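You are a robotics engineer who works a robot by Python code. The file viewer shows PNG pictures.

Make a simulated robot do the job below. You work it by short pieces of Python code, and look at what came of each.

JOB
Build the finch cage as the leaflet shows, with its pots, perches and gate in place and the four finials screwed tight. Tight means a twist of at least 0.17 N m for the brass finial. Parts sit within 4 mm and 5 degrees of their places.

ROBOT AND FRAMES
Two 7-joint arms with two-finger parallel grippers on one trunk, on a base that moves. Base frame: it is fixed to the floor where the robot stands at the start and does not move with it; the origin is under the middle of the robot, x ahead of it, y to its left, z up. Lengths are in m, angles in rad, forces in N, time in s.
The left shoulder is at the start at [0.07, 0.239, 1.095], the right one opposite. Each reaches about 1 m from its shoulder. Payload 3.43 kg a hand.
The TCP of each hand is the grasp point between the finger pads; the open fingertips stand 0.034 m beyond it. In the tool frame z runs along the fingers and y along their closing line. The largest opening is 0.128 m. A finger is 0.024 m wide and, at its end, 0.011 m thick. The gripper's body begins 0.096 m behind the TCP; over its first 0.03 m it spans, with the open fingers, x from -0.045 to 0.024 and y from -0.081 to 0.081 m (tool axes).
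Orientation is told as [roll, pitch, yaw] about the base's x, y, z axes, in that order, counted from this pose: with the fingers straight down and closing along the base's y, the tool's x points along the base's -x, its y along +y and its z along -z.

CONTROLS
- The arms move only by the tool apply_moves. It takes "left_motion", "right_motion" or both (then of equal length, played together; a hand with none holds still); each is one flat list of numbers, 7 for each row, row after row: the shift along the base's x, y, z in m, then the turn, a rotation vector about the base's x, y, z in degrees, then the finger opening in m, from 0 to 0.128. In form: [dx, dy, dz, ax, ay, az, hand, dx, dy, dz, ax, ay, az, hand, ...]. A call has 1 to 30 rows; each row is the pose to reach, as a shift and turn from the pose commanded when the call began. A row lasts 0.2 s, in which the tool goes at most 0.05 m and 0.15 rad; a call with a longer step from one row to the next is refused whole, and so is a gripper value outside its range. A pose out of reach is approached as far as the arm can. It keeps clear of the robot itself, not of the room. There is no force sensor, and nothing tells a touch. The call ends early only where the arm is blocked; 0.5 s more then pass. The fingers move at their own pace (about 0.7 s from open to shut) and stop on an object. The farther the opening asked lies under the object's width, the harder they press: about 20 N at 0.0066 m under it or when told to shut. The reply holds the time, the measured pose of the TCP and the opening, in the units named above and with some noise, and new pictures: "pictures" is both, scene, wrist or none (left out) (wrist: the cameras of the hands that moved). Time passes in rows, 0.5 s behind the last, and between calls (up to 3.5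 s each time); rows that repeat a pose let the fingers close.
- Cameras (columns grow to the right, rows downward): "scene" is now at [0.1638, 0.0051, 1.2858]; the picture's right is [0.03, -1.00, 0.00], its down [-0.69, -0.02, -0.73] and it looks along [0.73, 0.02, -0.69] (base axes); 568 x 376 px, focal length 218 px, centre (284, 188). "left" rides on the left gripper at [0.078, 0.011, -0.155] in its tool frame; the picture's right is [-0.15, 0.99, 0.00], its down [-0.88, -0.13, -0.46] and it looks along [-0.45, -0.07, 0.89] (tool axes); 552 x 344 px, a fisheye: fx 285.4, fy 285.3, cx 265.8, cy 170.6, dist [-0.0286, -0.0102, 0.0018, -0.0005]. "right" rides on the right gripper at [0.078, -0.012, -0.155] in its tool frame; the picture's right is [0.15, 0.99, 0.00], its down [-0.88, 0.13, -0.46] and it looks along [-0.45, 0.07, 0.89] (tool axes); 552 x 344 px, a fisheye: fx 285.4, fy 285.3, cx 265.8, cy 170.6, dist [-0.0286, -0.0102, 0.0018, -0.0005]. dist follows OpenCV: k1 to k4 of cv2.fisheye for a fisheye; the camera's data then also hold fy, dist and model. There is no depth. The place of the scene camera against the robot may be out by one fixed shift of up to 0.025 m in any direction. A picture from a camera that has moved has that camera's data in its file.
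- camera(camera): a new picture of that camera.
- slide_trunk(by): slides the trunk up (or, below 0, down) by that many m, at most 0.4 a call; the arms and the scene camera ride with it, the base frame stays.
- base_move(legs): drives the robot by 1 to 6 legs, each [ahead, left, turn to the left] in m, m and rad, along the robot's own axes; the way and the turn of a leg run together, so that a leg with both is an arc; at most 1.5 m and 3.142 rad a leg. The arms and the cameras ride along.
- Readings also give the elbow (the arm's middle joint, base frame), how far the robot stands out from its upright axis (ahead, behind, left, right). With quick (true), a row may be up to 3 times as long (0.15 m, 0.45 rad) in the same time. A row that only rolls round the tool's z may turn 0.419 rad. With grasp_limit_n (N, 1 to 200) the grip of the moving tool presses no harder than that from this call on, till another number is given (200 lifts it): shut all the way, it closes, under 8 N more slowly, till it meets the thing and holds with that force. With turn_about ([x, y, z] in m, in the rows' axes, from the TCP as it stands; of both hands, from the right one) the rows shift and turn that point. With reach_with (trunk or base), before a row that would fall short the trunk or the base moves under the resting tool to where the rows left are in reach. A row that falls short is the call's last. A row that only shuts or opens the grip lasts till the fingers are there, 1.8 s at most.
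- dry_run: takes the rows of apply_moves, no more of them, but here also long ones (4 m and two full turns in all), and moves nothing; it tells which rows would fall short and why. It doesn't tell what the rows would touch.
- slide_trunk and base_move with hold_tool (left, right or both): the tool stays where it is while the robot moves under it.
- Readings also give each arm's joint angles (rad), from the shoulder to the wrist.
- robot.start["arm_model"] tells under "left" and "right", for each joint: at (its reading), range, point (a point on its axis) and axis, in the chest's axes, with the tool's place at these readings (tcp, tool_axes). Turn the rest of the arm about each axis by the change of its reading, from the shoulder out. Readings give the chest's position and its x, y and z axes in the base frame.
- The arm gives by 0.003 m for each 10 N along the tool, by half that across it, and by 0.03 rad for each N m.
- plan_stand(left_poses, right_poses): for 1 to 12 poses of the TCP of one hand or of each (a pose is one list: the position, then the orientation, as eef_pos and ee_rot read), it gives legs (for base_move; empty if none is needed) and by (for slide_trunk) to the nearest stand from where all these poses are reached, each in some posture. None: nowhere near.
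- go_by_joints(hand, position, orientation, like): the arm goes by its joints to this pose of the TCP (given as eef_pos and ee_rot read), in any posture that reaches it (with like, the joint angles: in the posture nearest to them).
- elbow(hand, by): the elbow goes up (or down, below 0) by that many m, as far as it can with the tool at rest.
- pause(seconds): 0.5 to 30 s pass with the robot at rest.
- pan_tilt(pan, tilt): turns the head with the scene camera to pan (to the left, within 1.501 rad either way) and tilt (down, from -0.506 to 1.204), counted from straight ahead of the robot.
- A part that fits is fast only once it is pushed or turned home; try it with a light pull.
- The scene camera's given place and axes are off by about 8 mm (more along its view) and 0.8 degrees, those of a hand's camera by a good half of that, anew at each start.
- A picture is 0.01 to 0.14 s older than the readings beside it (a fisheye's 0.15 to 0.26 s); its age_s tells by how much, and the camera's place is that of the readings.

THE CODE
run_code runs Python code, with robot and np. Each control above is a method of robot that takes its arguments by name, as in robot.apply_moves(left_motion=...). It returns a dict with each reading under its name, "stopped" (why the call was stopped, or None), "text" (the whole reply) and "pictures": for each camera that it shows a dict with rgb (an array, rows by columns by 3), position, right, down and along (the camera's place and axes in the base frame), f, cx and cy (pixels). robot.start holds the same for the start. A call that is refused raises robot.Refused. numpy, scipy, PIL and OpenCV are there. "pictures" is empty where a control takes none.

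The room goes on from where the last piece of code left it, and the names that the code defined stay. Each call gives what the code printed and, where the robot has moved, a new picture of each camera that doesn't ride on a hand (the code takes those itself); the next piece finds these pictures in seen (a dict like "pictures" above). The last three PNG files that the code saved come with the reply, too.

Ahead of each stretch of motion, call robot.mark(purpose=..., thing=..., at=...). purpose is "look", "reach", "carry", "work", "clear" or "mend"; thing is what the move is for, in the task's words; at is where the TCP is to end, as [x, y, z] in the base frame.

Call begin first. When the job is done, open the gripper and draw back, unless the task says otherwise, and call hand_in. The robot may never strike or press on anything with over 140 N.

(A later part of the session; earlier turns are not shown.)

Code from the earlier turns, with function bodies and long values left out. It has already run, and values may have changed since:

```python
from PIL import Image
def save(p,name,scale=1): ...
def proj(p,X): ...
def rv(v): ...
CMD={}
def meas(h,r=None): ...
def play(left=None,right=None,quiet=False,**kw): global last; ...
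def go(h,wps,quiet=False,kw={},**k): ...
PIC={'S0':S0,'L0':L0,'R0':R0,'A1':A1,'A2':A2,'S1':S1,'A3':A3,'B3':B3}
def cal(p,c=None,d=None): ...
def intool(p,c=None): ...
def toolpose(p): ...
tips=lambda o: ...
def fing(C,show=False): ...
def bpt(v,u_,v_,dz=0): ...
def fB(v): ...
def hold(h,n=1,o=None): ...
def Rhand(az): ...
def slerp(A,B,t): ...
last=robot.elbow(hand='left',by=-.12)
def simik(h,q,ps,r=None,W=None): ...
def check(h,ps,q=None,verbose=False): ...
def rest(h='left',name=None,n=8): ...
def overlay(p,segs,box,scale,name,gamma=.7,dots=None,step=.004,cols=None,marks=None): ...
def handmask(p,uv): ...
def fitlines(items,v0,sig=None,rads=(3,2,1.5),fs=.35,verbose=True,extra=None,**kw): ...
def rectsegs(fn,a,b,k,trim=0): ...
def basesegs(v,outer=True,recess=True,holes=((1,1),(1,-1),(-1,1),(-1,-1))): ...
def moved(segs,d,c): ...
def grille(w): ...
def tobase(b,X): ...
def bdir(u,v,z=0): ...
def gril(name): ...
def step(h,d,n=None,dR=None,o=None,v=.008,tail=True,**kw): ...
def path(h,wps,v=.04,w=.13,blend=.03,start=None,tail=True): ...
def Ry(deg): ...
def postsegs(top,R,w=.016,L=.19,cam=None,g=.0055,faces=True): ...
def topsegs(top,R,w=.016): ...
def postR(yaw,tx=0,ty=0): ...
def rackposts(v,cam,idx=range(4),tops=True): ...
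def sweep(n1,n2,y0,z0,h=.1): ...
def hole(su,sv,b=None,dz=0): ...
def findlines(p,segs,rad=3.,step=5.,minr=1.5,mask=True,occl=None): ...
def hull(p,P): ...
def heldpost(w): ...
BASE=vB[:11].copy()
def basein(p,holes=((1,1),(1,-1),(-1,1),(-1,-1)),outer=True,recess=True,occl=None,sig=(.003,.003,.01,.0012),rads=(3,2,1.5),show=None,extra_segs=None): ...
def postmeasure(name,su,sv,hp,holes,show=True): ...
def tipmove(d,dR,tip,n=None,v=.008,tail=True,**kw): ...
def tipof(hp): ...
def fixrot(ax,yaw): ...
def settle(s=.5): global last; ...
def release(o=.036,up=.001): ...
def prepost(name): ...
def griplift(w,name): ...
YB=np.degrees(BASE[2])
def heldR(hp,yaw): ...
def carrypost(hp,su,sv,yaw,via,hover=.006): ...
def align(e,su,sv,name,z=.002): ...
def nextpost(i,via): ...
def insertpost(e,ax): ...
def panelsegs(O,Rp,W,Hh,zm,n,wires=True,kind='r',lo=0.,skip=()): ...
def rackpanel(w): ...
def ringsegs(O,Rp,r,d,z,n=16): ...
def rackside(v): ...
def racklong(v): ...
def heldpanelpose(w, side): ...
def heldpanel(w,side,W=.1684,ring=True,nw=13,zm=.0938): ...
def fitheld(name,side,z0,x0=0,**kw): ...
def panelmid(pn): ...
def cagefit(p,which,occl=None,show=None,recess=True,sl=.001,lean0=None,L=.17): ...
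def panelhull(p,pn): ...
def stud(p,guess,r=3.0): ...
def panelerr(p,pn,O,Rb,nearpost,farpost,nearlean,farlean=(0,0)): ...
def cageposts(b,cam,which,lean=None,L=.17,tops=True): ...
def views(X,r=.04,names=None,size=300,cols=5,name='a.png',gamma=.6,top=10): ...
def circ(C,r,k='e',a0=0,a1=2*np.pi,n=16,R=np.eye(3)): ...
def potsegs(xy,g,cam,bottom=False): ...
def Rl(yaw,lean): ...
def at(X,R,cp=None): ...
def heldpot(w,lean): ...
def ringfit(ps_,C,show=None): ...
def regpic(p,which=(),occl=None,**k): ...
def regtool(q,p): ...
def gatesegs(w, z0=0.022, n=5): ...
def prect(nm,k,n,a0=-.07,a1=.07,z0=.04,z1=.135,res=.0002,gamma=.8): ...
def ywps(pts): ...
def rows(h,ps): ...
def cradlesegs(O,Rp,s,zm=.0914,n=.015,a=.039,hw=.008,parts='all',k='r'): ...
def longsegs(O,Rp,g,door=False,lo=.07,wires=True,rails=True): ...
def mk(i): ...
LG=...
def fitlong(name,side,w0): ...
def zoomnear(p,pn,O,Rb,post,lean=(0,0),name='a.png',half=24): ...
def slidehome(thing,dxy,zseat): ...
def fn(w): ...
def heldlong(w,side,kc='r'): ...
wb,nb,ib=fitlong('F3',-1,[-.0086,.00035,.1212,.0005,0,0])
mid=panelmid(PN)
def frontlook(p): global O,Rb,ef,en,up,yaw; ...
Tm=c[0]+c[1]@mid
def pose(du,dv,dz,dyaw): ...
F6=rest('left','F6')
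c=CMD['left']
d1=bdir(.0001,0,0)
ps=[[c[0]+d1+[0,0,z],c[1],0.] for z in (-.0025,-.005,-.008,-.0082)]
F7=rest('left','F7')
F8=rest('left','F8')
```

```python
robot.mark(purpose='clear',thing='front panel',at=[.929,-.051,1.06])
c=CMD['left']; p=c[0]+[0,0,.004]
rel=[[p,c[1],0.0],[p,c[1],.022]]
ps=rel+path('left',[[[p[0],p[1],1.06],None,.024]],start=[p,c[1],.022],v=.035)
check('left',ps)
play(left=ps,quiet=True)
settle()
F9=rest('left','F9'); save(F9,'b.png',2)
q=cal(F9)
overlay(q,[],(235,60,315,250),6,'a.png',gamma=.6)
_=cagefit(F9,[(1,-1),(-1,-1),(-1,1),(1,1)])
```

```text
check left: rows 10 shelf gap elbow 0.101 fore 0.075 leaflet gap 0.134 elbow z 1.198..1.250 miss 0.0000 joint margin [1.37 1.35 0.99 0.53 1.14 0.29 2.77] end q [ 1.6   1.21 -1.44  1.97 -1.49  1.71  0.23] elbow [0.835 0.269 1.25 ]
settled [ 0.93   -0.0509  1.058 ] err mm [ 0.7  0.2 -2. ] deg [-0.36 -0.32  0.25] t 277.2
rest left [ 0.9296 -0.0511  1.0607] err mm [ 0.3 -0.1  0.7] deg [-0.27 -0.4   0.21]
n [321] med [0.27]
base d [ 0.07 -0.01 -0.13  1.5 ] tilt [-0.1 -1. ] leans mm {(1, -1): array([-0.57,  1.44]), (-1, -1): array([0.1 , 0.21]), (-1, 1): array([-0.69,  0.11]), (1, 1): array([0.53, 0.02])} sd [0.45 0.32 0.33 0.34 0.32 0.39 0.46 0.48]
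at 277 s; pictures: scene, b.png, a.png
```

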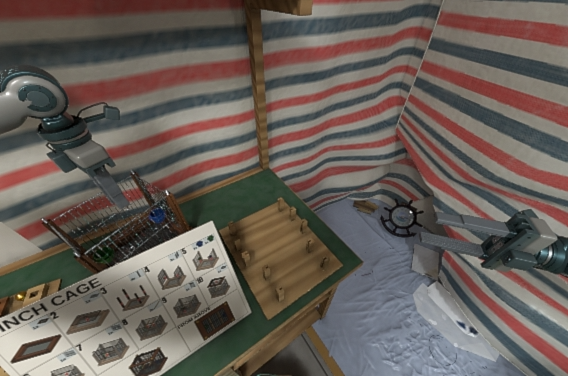

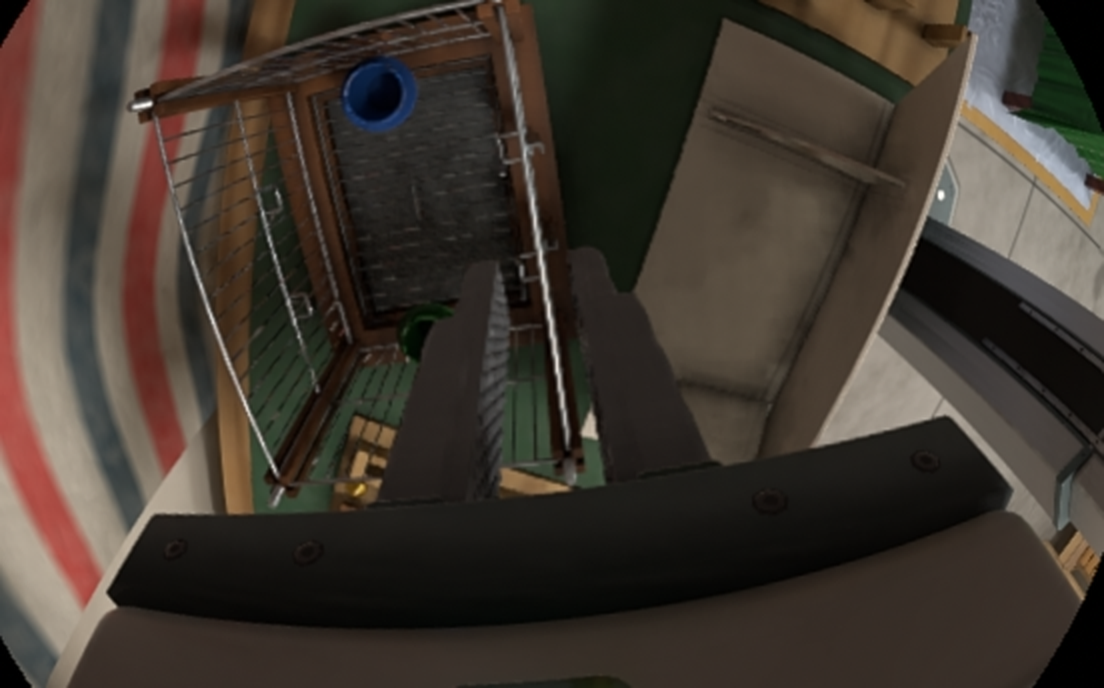

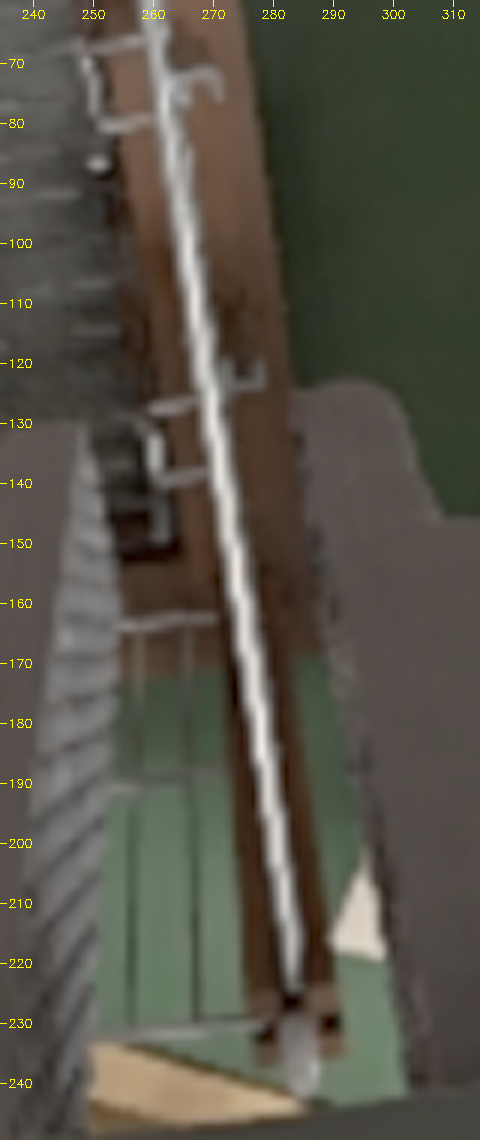

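```python
def rodsegs(C,d,L,r,cam,ends=True,t0=-.48,t1=.48):
    d=np.array(d)/np.linalg.norm(d); v=cam-C; v=v-d*(v@d); dist=np.linalg.norm(v); v/=dist; s=np.cross(d,v)
    k=r/dist; S=[]
    for sg in (-1,1):
        o=sg*s*r*np.sqrt(1-k*k)+v*r*k; S.append((C+d*L*t0+o,C+d*L*t1+o,'e'))
    if ends:
        for e in (-1,1):
            E=C+d*L/2*e; facing=(cam-E)@d*e>0
            P=[E+r*(np.cos(t)*v*(-1 if facing else 1)+np.sin(t)*s) for t in np.linspace(-.9,.9,3)]
            S+=[(a,b,'e') for a,b in zip(P,P[1:])]
    return S
def perchsegs(w,cam):
    S=[]
    for k in range(2):
        x,y,a=w[3+3*k:6+3*k]; S+=rodsegs(np.array([x,y,w[0]]),[np.cos(a),np.sin(a),0],w[1],w[2],cam)
    return S
NM=['Y1','Y6','Y7','Q7','Q2','P1','X8','L0','L1','X3','L4b','A2']
items=[(cal(PIC[n]),lambda w,c=cal(PIC[n])['position']:perchsegs(w,c)) for n in NM]
PE,sd,d=fitlines(items,[.768,.169,.006,.727,.563,np.radians(82),.770,.5575,np.radians(82)],[.003,.004,.001]+[.003,.003,.02]*2,rads=(3,2,1.5),step=4.)
print(np.round(PE,4),np.round(sd*1000,2))
ims=[]
for (q_,fn),dd in list(zip(items,d))[:8]:
    u,v=proj(q_,np.array([.745,.53,.768])).astype(int); h=70; u=min(max(u,h),552-h); v=min(max(v,h),344-h)
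    ims.append(overlay(q_,fn(PE),(u-h,v-h,u+h,v+h),3,None,step=.004))
Image.fromarray(np.vstack([np.hstack(ims[i:i+4]) for i in (0,4)])).save('a.png')
```

```text
n [82, 29, 7, 55, 45, 44, 57, 56, 49, 59, 57, 40] med [0.24, 0.15, 0.93, 0.16, 0.44, 0.59, 0.23, 0.29, 0.19, 0.17, 0.29, 0.33]
[0.768  0.1701 0.004  0.7239 0.5659 1.4391 0.7683 0.5596 1.4334] [0.11 0.54 0.04 0.09 0.32 1.66 0.08 0.32 1.36]
at 277 s; pictures: a.png
```

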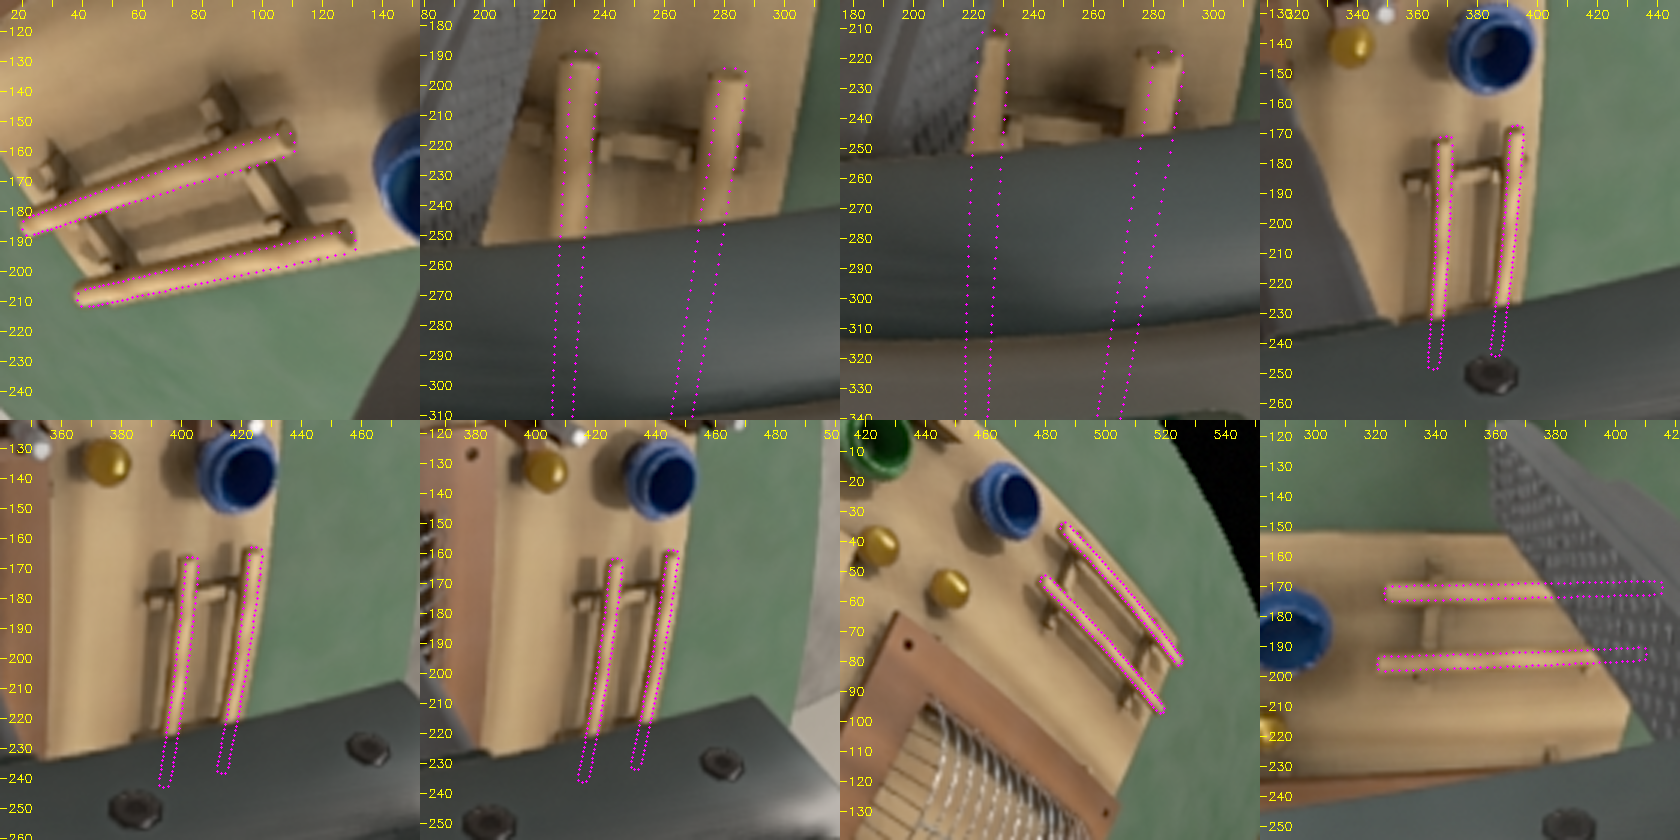

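```python
PER=[np.array([.7245,.5655,.767]),np.array([.769,.5595,.767])]; YPE=82.2
CPP=np.array([0,0,.026])
for Pp in PER:
    Rg=Ry(YPE)
    psA=path('left',[((.87,.16,1.05),Ry(100),.03),(at(Pp+[.02,-.05,.14],Rg,CPP),Rg,.034),(at(Pp+[0,0,.035],Rg,CPP),Rg,.034),(at(Pp,Rg,CPP),Rg,.034)],v=.042,w=.14,blend=.035)
    o=check('left',psA)
    print(robot.dry_run(left_motion=rows('left',psA))['text'])
for (q_,P_,m),p_ in zip(o,psA): print(np.round(p_[0],3),np.round(q_,2),np.round(P_[3],3))
```

```text
check left: rows 21 shelf gap elbow 0.104 fore 0.076 leaflet gap 0.177 elbow z 1.142..1.251 miss 0.0000 joint margin [1.13 0.16 0.5  0.33 1.11 0.29 1.11] end q [ 1.84  2.39 -2.06  1.5  -1.76  1.26 -1.9 ] elbow [0.415 0.473 1.142]
every row is in reach
check left: rows 21 shelf gap elbow 0.104 fore 0.076 leaflet gap 0.177 elbow z 1.151..1.251 miss 0.0000 joint margin [1.13 0.27 0.46 0.34 1.15 0.29 1.14] end q [ 1.84  2.29 -2.11  1.44 -1.71  1.22 -1.86] elbow [0.46  0.478 1.151]
every row is in reach
[ 0.923 -0.029  1.059] [ 1.64  1.27 -1.48  2.   -1.48  1.71  0.18] [0.821 0.289 1.251]
[0.912 0.01  1.057] [ 1.64  1.37 -1.48  2.06 -1.47  1.71  0.09] [0.796 0.323 1.248]
[0.901 0.049 1.055] [ 1.64  1.47 -1.48  2.1  -1.47  1.71 -0.01] [0.768 0.356 1.245]
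[0.89  0.089 1.053] [ 1.64  1.57 -1.47  2.14 -1.47  1.72 -0.12] [0.736 0.386 1.242]
[0.879 0.128 1.051] [ 1.65  1.67 -1.47  2.16 -1.48  1.72 -0.24] [0.702 0.412 1.238]
[0.869 0.167 1.046] [ 1.64  1.77 -1.48  2.17 -1.49  1.71 -0.38] [0.666 0.434 1.235]
[0.86  0.205 1.035] [ 1.64  1.86 -1.5   2.16 -1.51  1.69 -0.51] [0.63  0.451 1.232]
[0.851 0.243 1.022] [ 1.63  1.95 -1.53  2.14 -1.54  1.66 -0.65] [0.595 0.464 1.23 ]
[0.842 0.281 1.01 ] [ 1.62  2.03 -1.56  2.11 -1.56  1.63 -0.8 ] [0.563 0.473 1.228]
[0.833 0.319 0.997] [ 1.62  2.1  -1.59  2.07 -1.58  1.6  -0.94] [0.533 0.48  1.225]
[0.824 0.357 0.984] [ 1.62  2.16 -1.62  2.02 -1.6   1.57 -1.09] [0.508 0.483 1.223]
[0.816 0.395 0.971] [ 1.62  2.21 -1.65  1.95 -1.61  1.55 -1.23] [0.487 0.485 1.221]
[0.807 0.432 0.959] [ 1.63  2.25 -1.68  1.88 -1.62  1.52 -1.38] [0.471 0.486 1.218]
[0.798 0.47  0.946] [ 1.63  2.27 -1.71  1.79 -1.63  1.49 -1.53] [0.459 0.486 1.215]
[0.79  0.504 0.928] [ 1.65  2.29 -1.76  1.7  -1.64  1.45 -1.66] [0.452 0.485 1.21 ]
[0.782 0.526 0.898] [ 1.68  2.3  -1.83  1.63 -1.66  1.4  -1.73] [0.449 0.484 1.198]
[0.775 0.544 0.861] [ 1.73  2.3  -1.93  1.56 -1.68  1.33 -1.79] [0.45  0.483 1.183]
[0.77  0.556 0.824] [ 1.78  2.29 -2.02  1.49 -1.69  1.27 -1.84] [0.454 0.48  1.166]
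[0.769 0.56  0.802] [ 1.82  2.29 -2.08  1.45 -1.7   1.24 -1.86] [0.458 0.478 1.156]
[0.769 0.56  0.794] [ 1.84  2.29 -2.1   1.44 -1.71  1.23 -1.86] [0.46  0.478 1.151]
[0.769 0.56  0.793] [ 1.84  2.29 -2.11  1.44 -1.71  1.22 -1.86] [0.46  0.478 1.151]
at 277 s; pictures: scene
```

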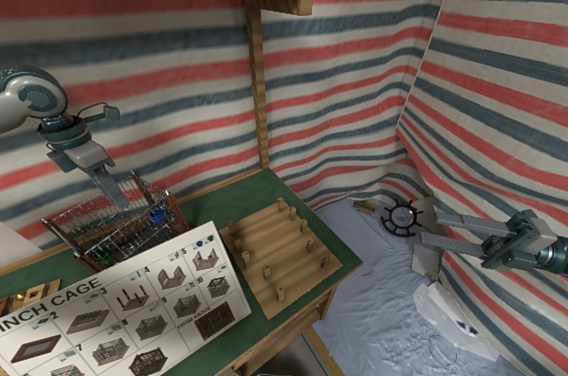

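```python
Pp=PER[1]; Rg=Ry(YPE)
robot.mark(purpose='reach',thing='perch',at=[float(x) for x in at(Pp,Rg,CPP)])
psA=path('left',[((.87,.16,1.05),Ry(100),.03),(at(Pp+[.02,-.05,.14],Rg,CPP),Rg,.032),(at(Pp+[0,0,.03],Rg,CPP),Rg,.032)],v=.042,w=.14,blend=.035)
play(left=psA,quiet=True); settle()
G1=rest('left','G1'); q=cal(G1)
def onerod(w,cam): return rodsegs(np.array([w[0],w[1],w[2]]),[np.cos(w[3]),np.sin(w[3]),0],.170,w[4],cam)
fn=lambda w:onerod(w,q['position'])
w,sd,d=fitlines([(q,fn)],[*Pp,np.radians(YPE),.006],[.002,.002,.0005,.01,.0003],step=4.); print(np.round(w,4))
overlay(q,fn(w),(190,0,350,250),4,'a.png',dots=d[0]); save(G1,'b.png',2)
```

```text
settled [0.7688 0.5627 0.8232] err mm [-0.2  3.2  0.2] deg [-0.37 -0.18 -0.04] t 282.6
rest left [0.7687 0.5615 0.8239] err mm [-0.3  2.   0.9] deg [-0.36 -0.23 -0.01]
n [85] med [0.29]
[0.7708 0.5594 0.7672 1.4372 0.0053]
at 283 s; pictures: scene, a.png, b.png
```

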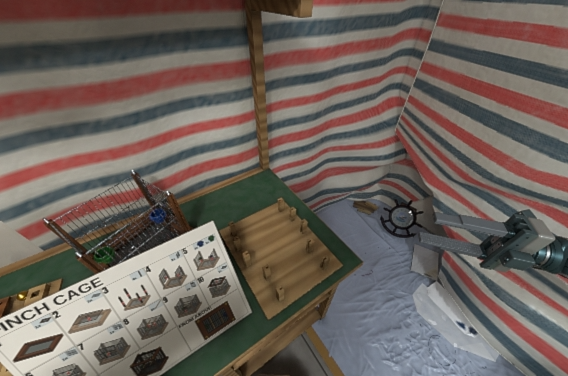

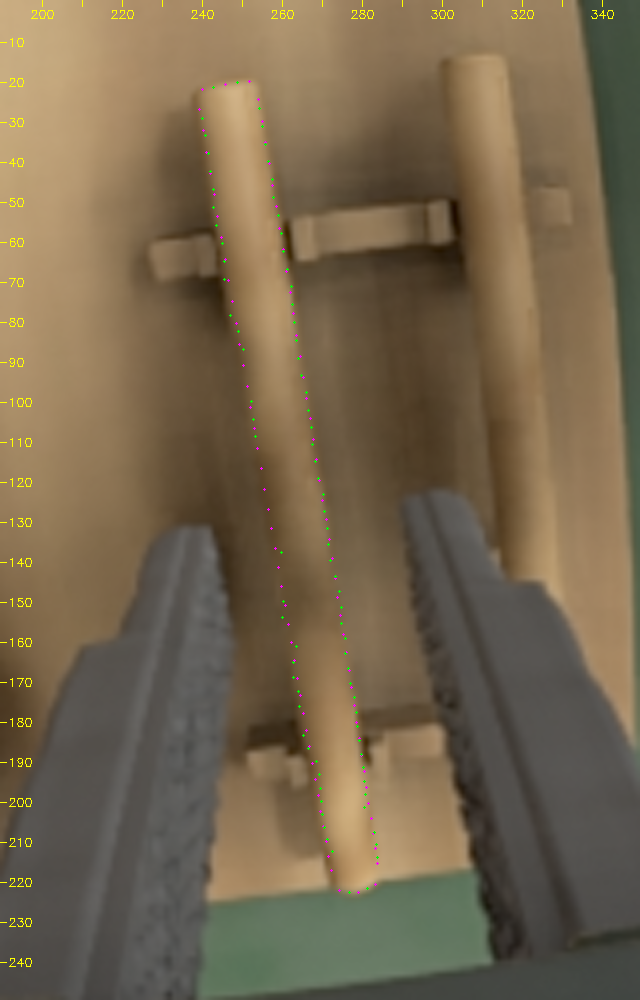

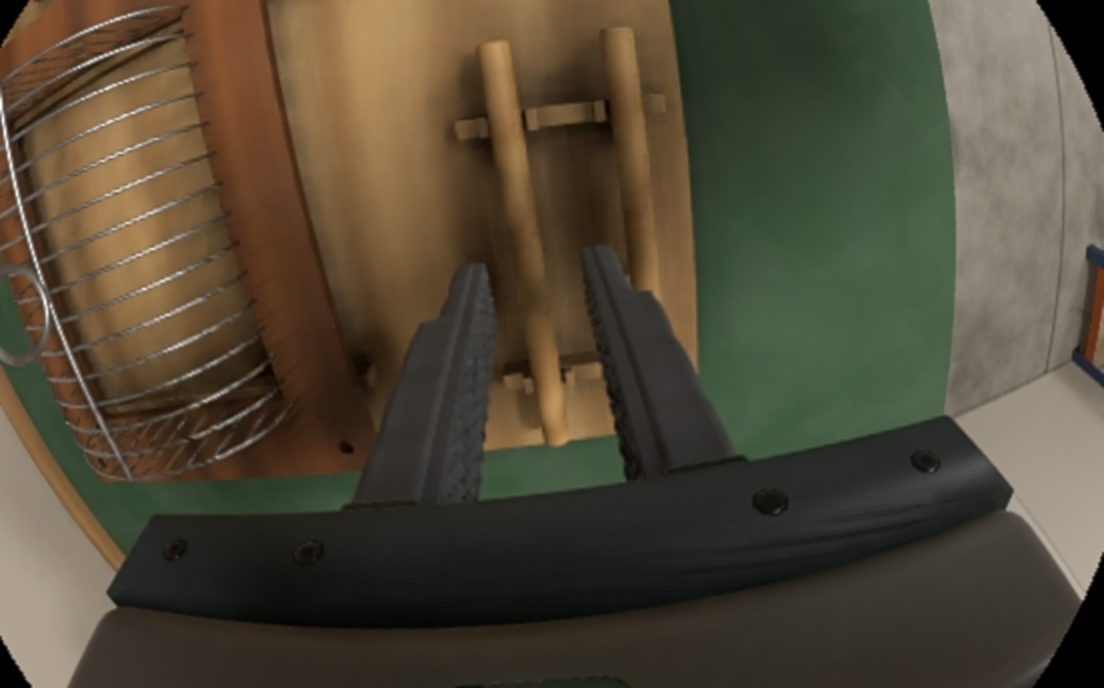

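```python
def heldrod(w,t):
    d=rv([0,w[3],w[4]])@[1,0,0]; S=rodsegs(np.array(w[:3]),d,.170,w[5],t['position'],t0=.15,t1=.48); return S[:2]+S[4:]
def fitrod(p):
    t=intool(p); fn=lambda w:heldrod(w,t)
    w,sd,d=fitlines([(t,fn)],[0,.0003,.026,0,0,.0058],[.003,.0005,.001,.005,.005,.0003],step=3.,mask=False); print('rod in hand',np.round(w*1000,2),np.round(sd*1000,2))
    overlay(t,fn(w),(210,0,310,150),6,'a.png',dots=d[0]); return w
G=at([.7712,.5576,.7665],Rg,CPP)
ps=path('left',[(G,Rg,.026)],v=.018)+[[G,Rg,0.]]*3
play(left=ps,quiet=True); print('open',last['left_opening'])
G2=rest('left','G2'); wr=fitrod(G2)
```

```text
open 0.011
rest left [0.7709 0.5599 0.7936] err mm [-0.3  2.3  1.1] deg [-0.43 -0.07 -0.05]
n [58] med [0.29]
rod in hand [ 0.07  0.78 26.19 -0.39 -2.66  5.46] [0.18 0.16 0.99 4.99 2.57 0.06]
at 284 s; pictures: scene, a.png
```

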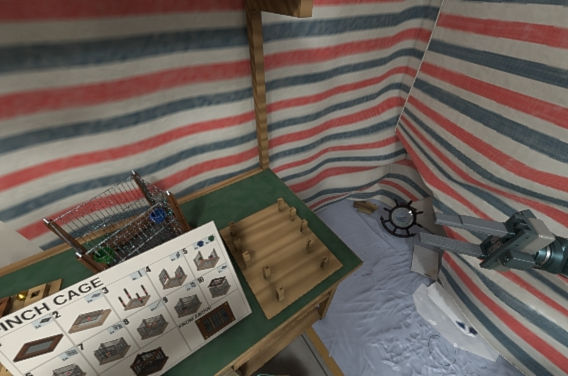

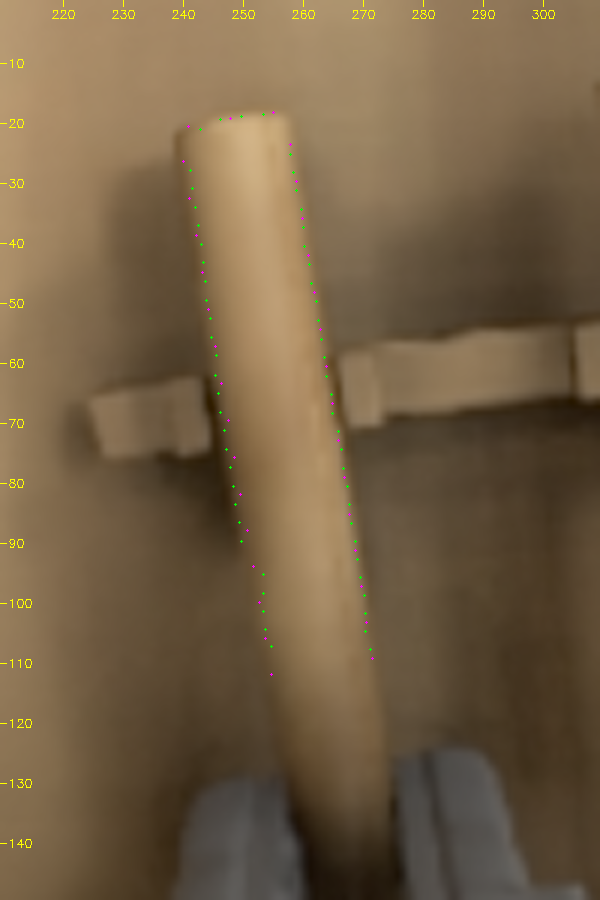

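```python
HR=np.array([0,.0003,.0262])
def perchcarry(v):
    c=CMD['left']; Rc=Ry(YB); X0=c[0]+c[1]@HR; Xt=bpt(BASE,0,v,.978-BASE[3])
    ps=path('left',[(c[0]+[0,0,.07],c[1]),(at((.82,.46,.91),Ry(72),HR),Ry(72)),(at((.925,.24,1.003),Ry(40),HR),Ry(40)),(at(bpt(BASE,0,v+.035,1.003-BASE[3]),Rc,HR),Rc),(at(Xt,Rc,HR),Rc)],v=.04,blend=.025)
    check('left',ps)
    robot.mark(purpose='carry',thing='perch',at=[float(Xt[0]),float(Xt[1]),.899])
    return ps
ps=perchcarry(-.0395)
for p_,R_,_ in ps:
    print(np.round(p_+R_@(HR+[.085,0,0]),3),np.round(p_+R_@(HR-[.085,0,0]),3))
```

```text
check left: rows 22 shelf gap elbow 0.105 fore 0.102 leaflet gap 0.168 elbow z 1.172..1.248 miss 0.0000 joint margin [1.19 0.28 0.5  0.59 1.19 0.35 1.16] end q [ 1.57  1.15 -1.57  1.65 -1.57  1.58 -1.6 ] elbow [0.846 0.245 1.241]
[0.759 0.473 0.788] [0.782 0.642 0.788]
[0.761 0.471 0.827] [0.784 0.639 0.827]
[0.768 0.45  0.854] [0.798 0.618 0.854]
[0.778 0.422 0.876] [0.817 0.587 0.876]
[0.788 0.393 0.899] [0.837 0.556 0.899]
[0.798 0.364 0.917] [0.858 0.523 0.917]
[0.808 0.333 0.931] [0.88  0.487 0.931]
[0.817 0.303 0.945] [0.903 0.45  0.945]
[0.827 0.273 0.96 ] [0.925 0.412 0.96 ]
[0.837 0.244 0.974] [0.947 0.374 0.974]
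[0.848 0.215 0.988] [0.968 0.336 0.988]
[0.859 0.186 1.   ] [0.989 0.296 1.   ]
[0.87  0.152 1.003] [1.004 0.256 1.003]
[0.88  0.117 1.003] [1.019 0.215 1.003]
[0.891 0.082 1.003] [1.034 0.174 1.003]
[0.902 0.048 1.003] [1.049 0.134 1.003]
[0.913 0.013 1.003] [1.063 0.093 1.003]
[ 0.924 -0.021  1.003] [1.078 0.051 1.003]
[ 0.936 -0.054  0.995] [1.092 0.014 0.995]
[ 0.943 -0.071  0.983] [ 1.099 -0.003  0.983]
[ 0.946 -0.077  0.978] [ 1.101 -0.008  0.978]
[ 0.946 -0.077  0.978] [ 1.102 -0.009  0.978]
at 284 s; pictures: none, as the robot has not moved
```

```python
play(left=ps,quiet=True); settle()
G3=rest('left','G3'); wr=fitrod(G3); save(G3,'b.png',2)
def rodhull(p): return hull(intool(p),[[x,y,z] for x in (.086,-.03) for y in (-.007,.007) for z in (.02,.033)])
def cageparts(w):
    """front and back panels (u offset, v offset, lean) in the base's frame"""
    S=[]
    for k,su in enumerate((-1,1)):
        du,dv,l=w[3*k:3*k+3]; Rp=rv([0,0,BASE[2]])@rv([0,l,0])@np.array([[0,-su,0],[su,0,0],[0,0,1.]])
        L=longsegs(bpt(BASE,su*.09+du,dv,.0015),Rp,LG,wires=False); S+=L[:2]+[(a,b,'r') for a,b,k_ in L[5:]]
    return S
def perchlook(p,v,name='c.png'):
    q=regpic(p,[(1,1),(-1,1),(1,-1),(-1,-1)],occl=[rodhull(p)])[0]
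    w,sd,d=fitlines([(q,cageparts)],np.zeros(6),[.0007,.001,.004]*2,occl=[rodhull(p)],step=3.,rads=(2.5,2,1.3)); print('panels',np.round(w*1000,1))
    P,R=regtool(q,p); B=lambda X:rv([0,0,-BASE[2]])@(X-bpt(BASE,0,0))
    a,b=B(P+R@(HR+[.085,0,0])),B(P+R@(HR-[.085,0,0])); print('perch ends (u,v,z) mm',np.round(a*1000,1),np.round(b*1000,1))
    overlay(q,cageparts(w),(150,0,400,240),5,name,step=.003); return w,a,b
wp,a,b=perchlook(G3,-.0395)
```

```text
settled [ 1.0241 -0.0424  1.0048] err mm [0.2 1.1 0.6] deg [-0.39  0.33  0.18] t 290.7
rest left [ 1.0255 -0.043   1.006 ] err mm [1.6 0.5 1.8] deg [-0.34  0.15  0.18]
n [58] med [0.1]
rod in hand [ 0.27  1.22 26.33 -0.21 -0.91  5.17] [0.16 0.12 0.99 4.99 2.1  0.05]
n [325] med [0.27]
base d [ 0.46 -0.    0.15  1.28] tilt [ 0. -0.] leans mm {(1, 1): array([ 0.44, -0.53]), (-1, 1): array([0.03, 0.3 ]), (1, -1): array([0.04, 0.63]), (-1, -1): array([0.79, 0.47])} sd [0.46 0.41 0.33 0.34 0.65 0.43 0.29 0.28]
n [227] med [0.09]
panels [ 0.  -1.2 -4.1 -0.2 -0.4 -4.2]
perch ends (u,v,z) mm [-83.9 -39.6 205.5] [ 86.1 -39.5 204.7]
at 291 s; pictures: scene, a.png, b.png, c.png
```

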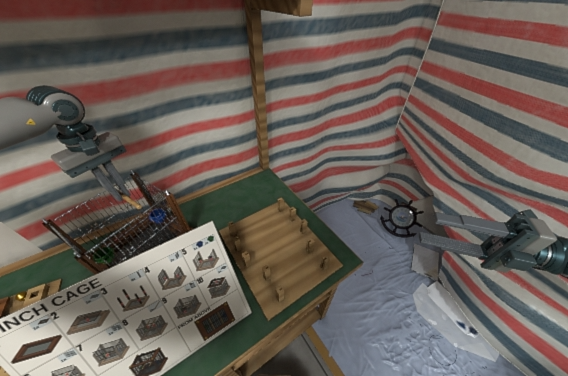

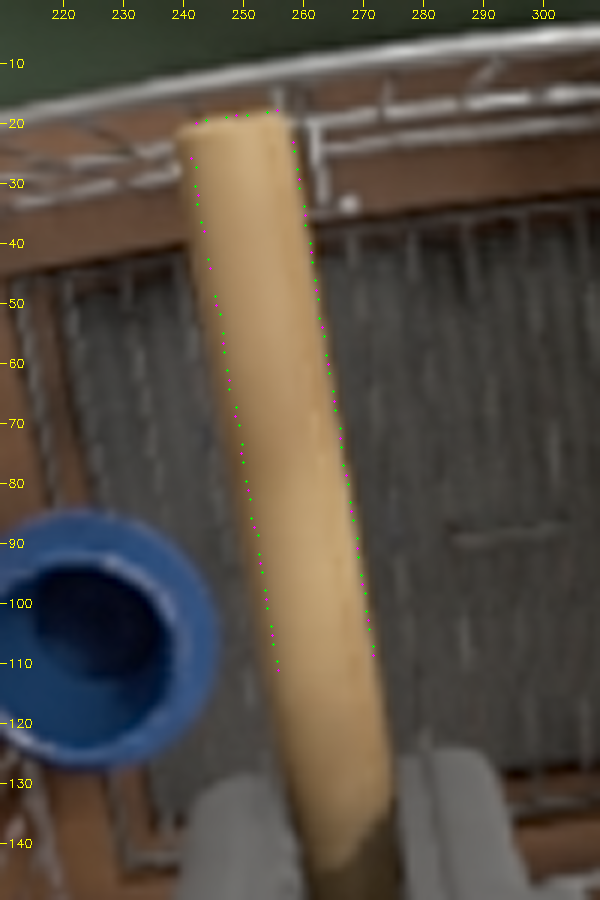

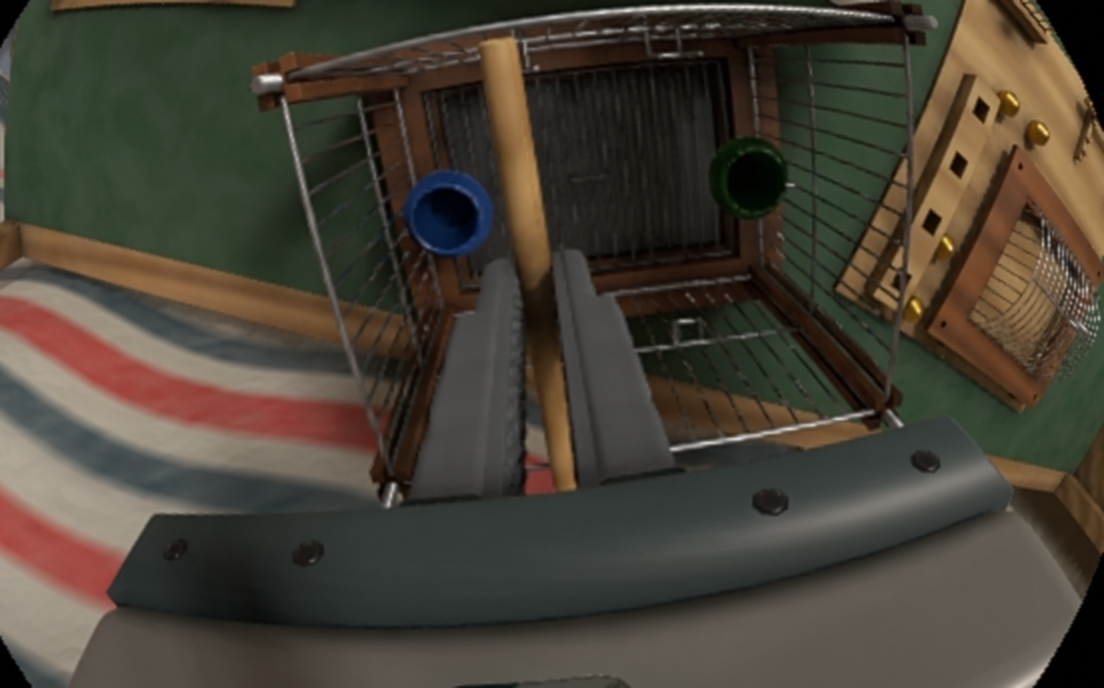

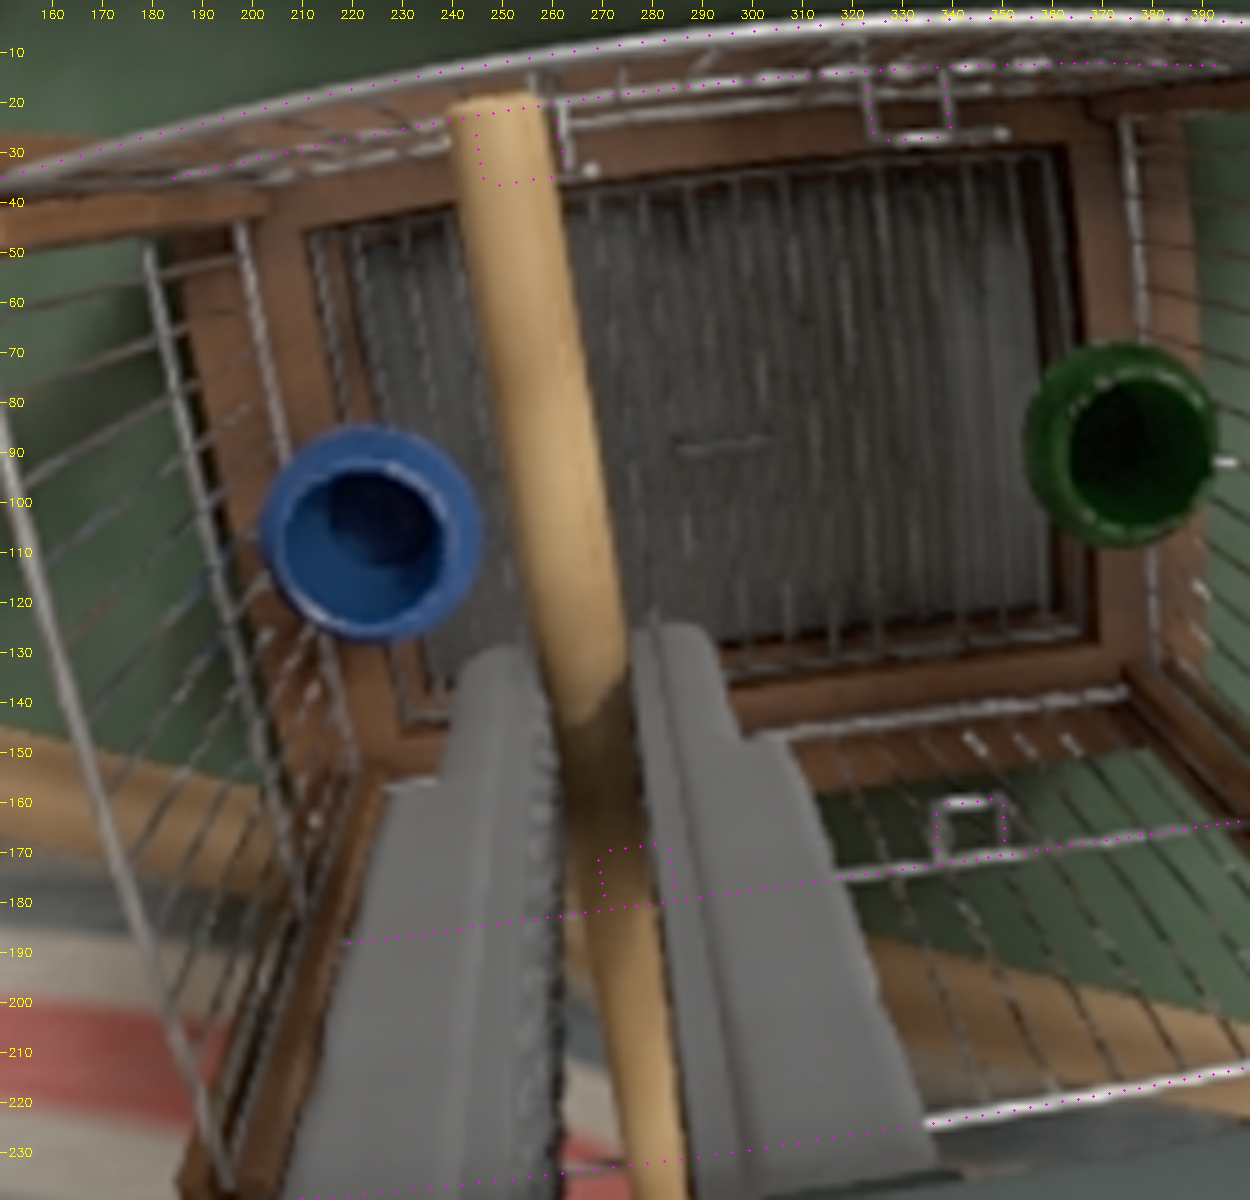

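```python
def perchdown(wp,a,b,v):
    c=CMD['left']; m=(a+b)/2
    du=(wp[0]+wp[3])/2+(wp[2]+wp[5])/2*.14-m[0]; dv=v+(wp[1]+wp[4])/2-m[1]; dz=.0994-m[2]; print('go',np.round([du*1e3,dv*1e3,dz*1e3],1))
    d=bdir(du,dv)
    go('left',[(c[0]+d+[0,0,-.005],None),(c[0]+d+[0,0,dz+.025],None)],v=.025,blend=.004,tail=False,quiet=True)
    p,R=meas('left'); print(np.round((p-CMD['left'][0])*1000,1))
    go('left',[(c[0]+d+[0,0,dz-.0008],None)],v=.011,quiet=True); settle()
perchdown(wp,a,b,-.0395)
G4=rest('left','G4'); wr=fitrod(G4); save(G4,'b.png',2)
wp,a,b=perchlook(G4,-.0395)
```

```text
go [  -1.7   -0.7 -105.7]
[-1.8 -0.5 -2. ]
settled [ 1.0233 -0.0443  0.901 ] err mm [0.7 0.6 3.3] deg [-0.3   0.12  0.12] t 294.1
rest left [ 1.0219 -0.0445  0.9005] err mm [-0.7  0.3  2.8] deg [-0.44  0.3   0.13]
n [57] med [0.15]
rod in hand [ 1.09  1.12 26.29 -0.34 -1.13  5.26] [0.16 0.13 0.99 4.99 2.23 0.05]
n [420] med [0.29]
base d [-0.16  0.3   0.05  1.44] tilt [1.1 1.5] leans mm {(1, 1): array([ 1.44, -1.33]), (-1, 1): array([-1.51, -0.63]), (1, -1): array([0.63, 1.02]), (-1, -1): array([1.43, 0.07])} sd [0.78 0.75 0.3  0.97 0.89 0.66 0.21 0.21]
n [165] med [0.23]
panels [ 0.1 -0.9  0.6  0.  -0.5  0. ]
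perch ends (u,v,z) mm [-87.2 -40.5 100.1] [ 82.8 -40.3  98.9]
at 294 s; pictures: scene, a.png, b.png, c.png
```

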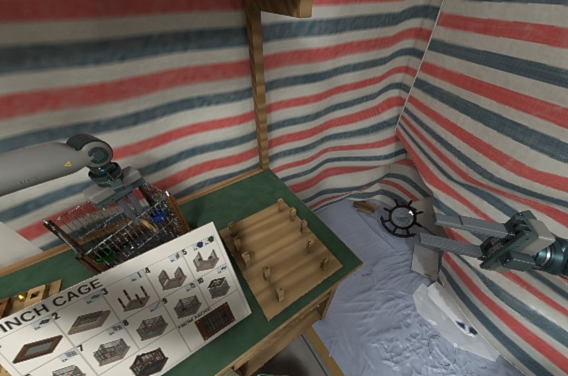

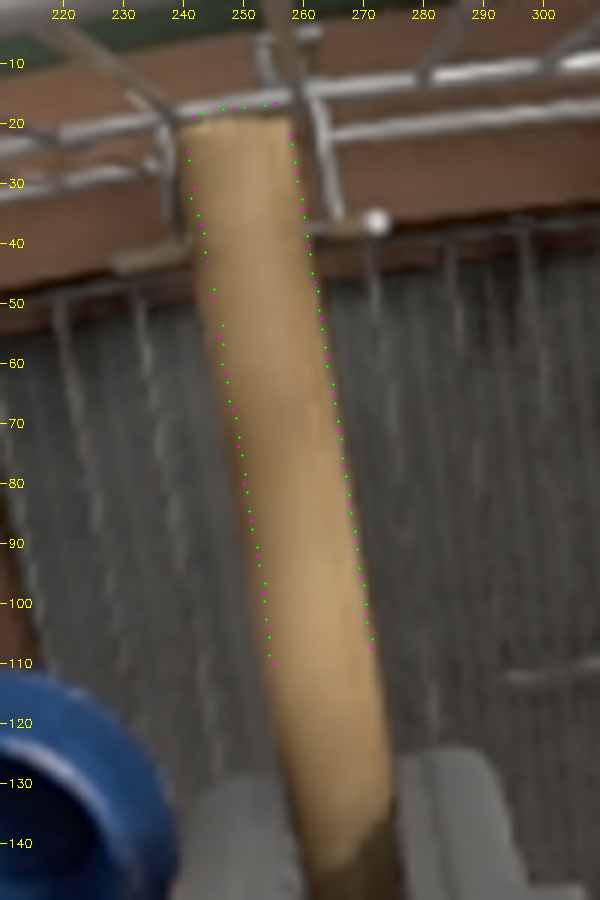

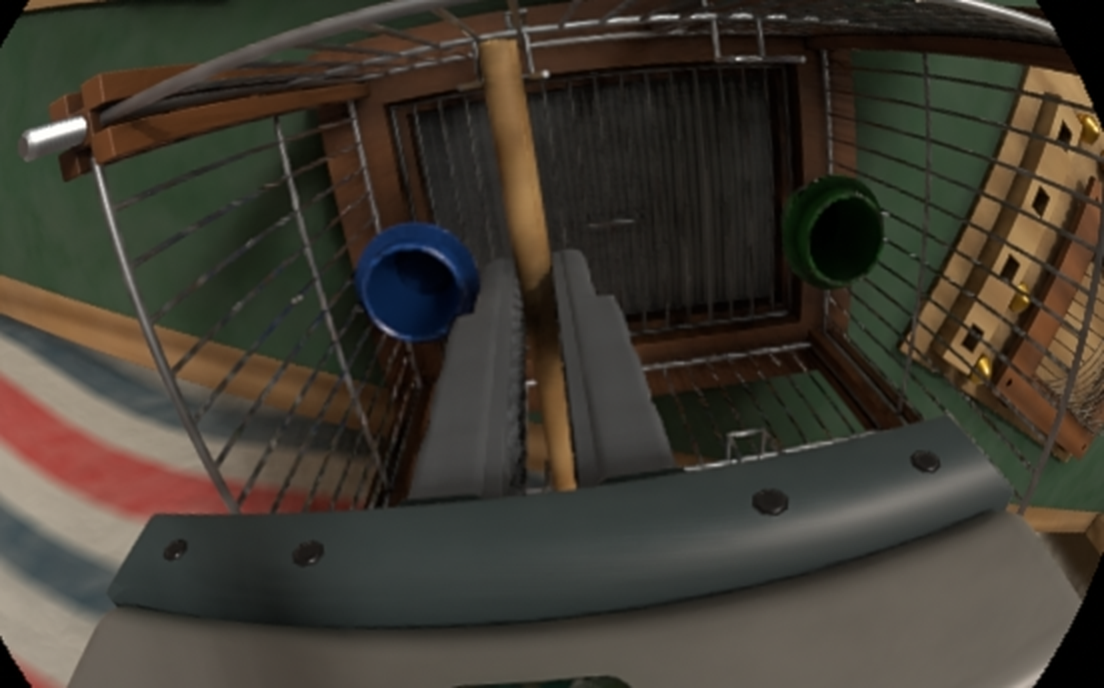

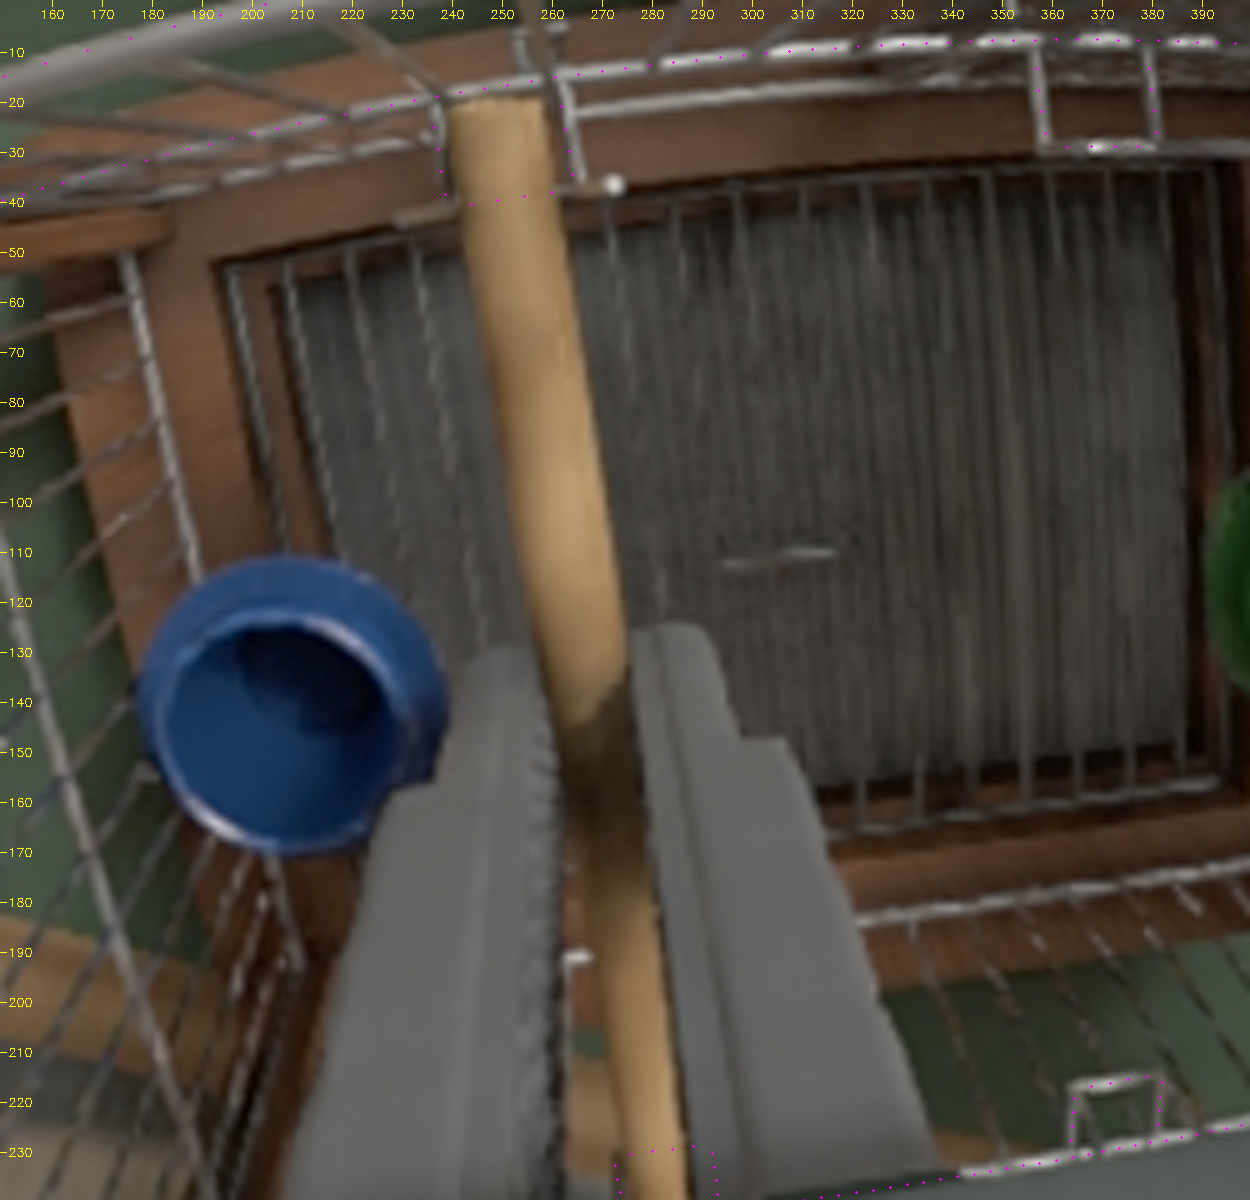

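```python
c=CMD['left']; p=c[0]+bdir(.0018,0,.0028)
ps=[[p,c[1],0.],[p,c[1],0.],[p,c[1],.028]]
play(left=ps,quiet=True)
robot.mark(purpose='clear',thing='perch',at=[float(p[0]),float(p[1]),1.02])
go('left',[(np.r_[p[:2],1.025],None,.03)],v=.036,quiet=True); settle()
G5=rest('left','G5'); save(G5,'b.png',2)
q=regpic(G5,[(1,1),(-1,1),(1,-1),(-1,-1)])[0]
def placedrod(q,v):
    def fn(w):
        return rodsegs(bpt(BASE,w[0],w[1],w[2]),rv([0,0,BASE[2]+w[3]])@[1,0,0],.170,.0057,q['position'])
    w,sd,d=fitlines([(q,fn)],[0,v,.0994,0],[.002,.001,.0004,.01],step=3.); print('perch (u,v,z,yaw) mm',np.round(w*1000,1)); return fn(w)
S=placedrod(q,-.04); overlay(q,S,(200,0,340,220),5,'a.png')
```

```text
settled [ 1.0238 -0.0451  1.0255] err mm [-0.5 -1.   0.5] deg [-0.36 -0.03  0.12] t 297.2
rest left [ 1.0237 -0.0449  1.0249] err mm [-0.6 -0.8 -0.1] deg [-0.27 -0.03  0.19]
n [312] med [0.31]
base d [ 0.18 -0.12  0.12  0.95] tilt [-0.3  0.2] leans mm {(1, 1): array([0.68, 0.42]), (-1, 1): array([0.57, 0.66]), (1, -1): array([-0.,  0.]), (-1, -1): array([0.89, 0.78])} sd [0.52 0.47 0.31 0.37 1.   1.   0.28 0.33]
n [91] med [0.29]
perch (u,v,z,yaw) mm [ -0.6 -39.2  99.3   3.3]
at 297 s; pictures: scene, b.png, a.png
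```

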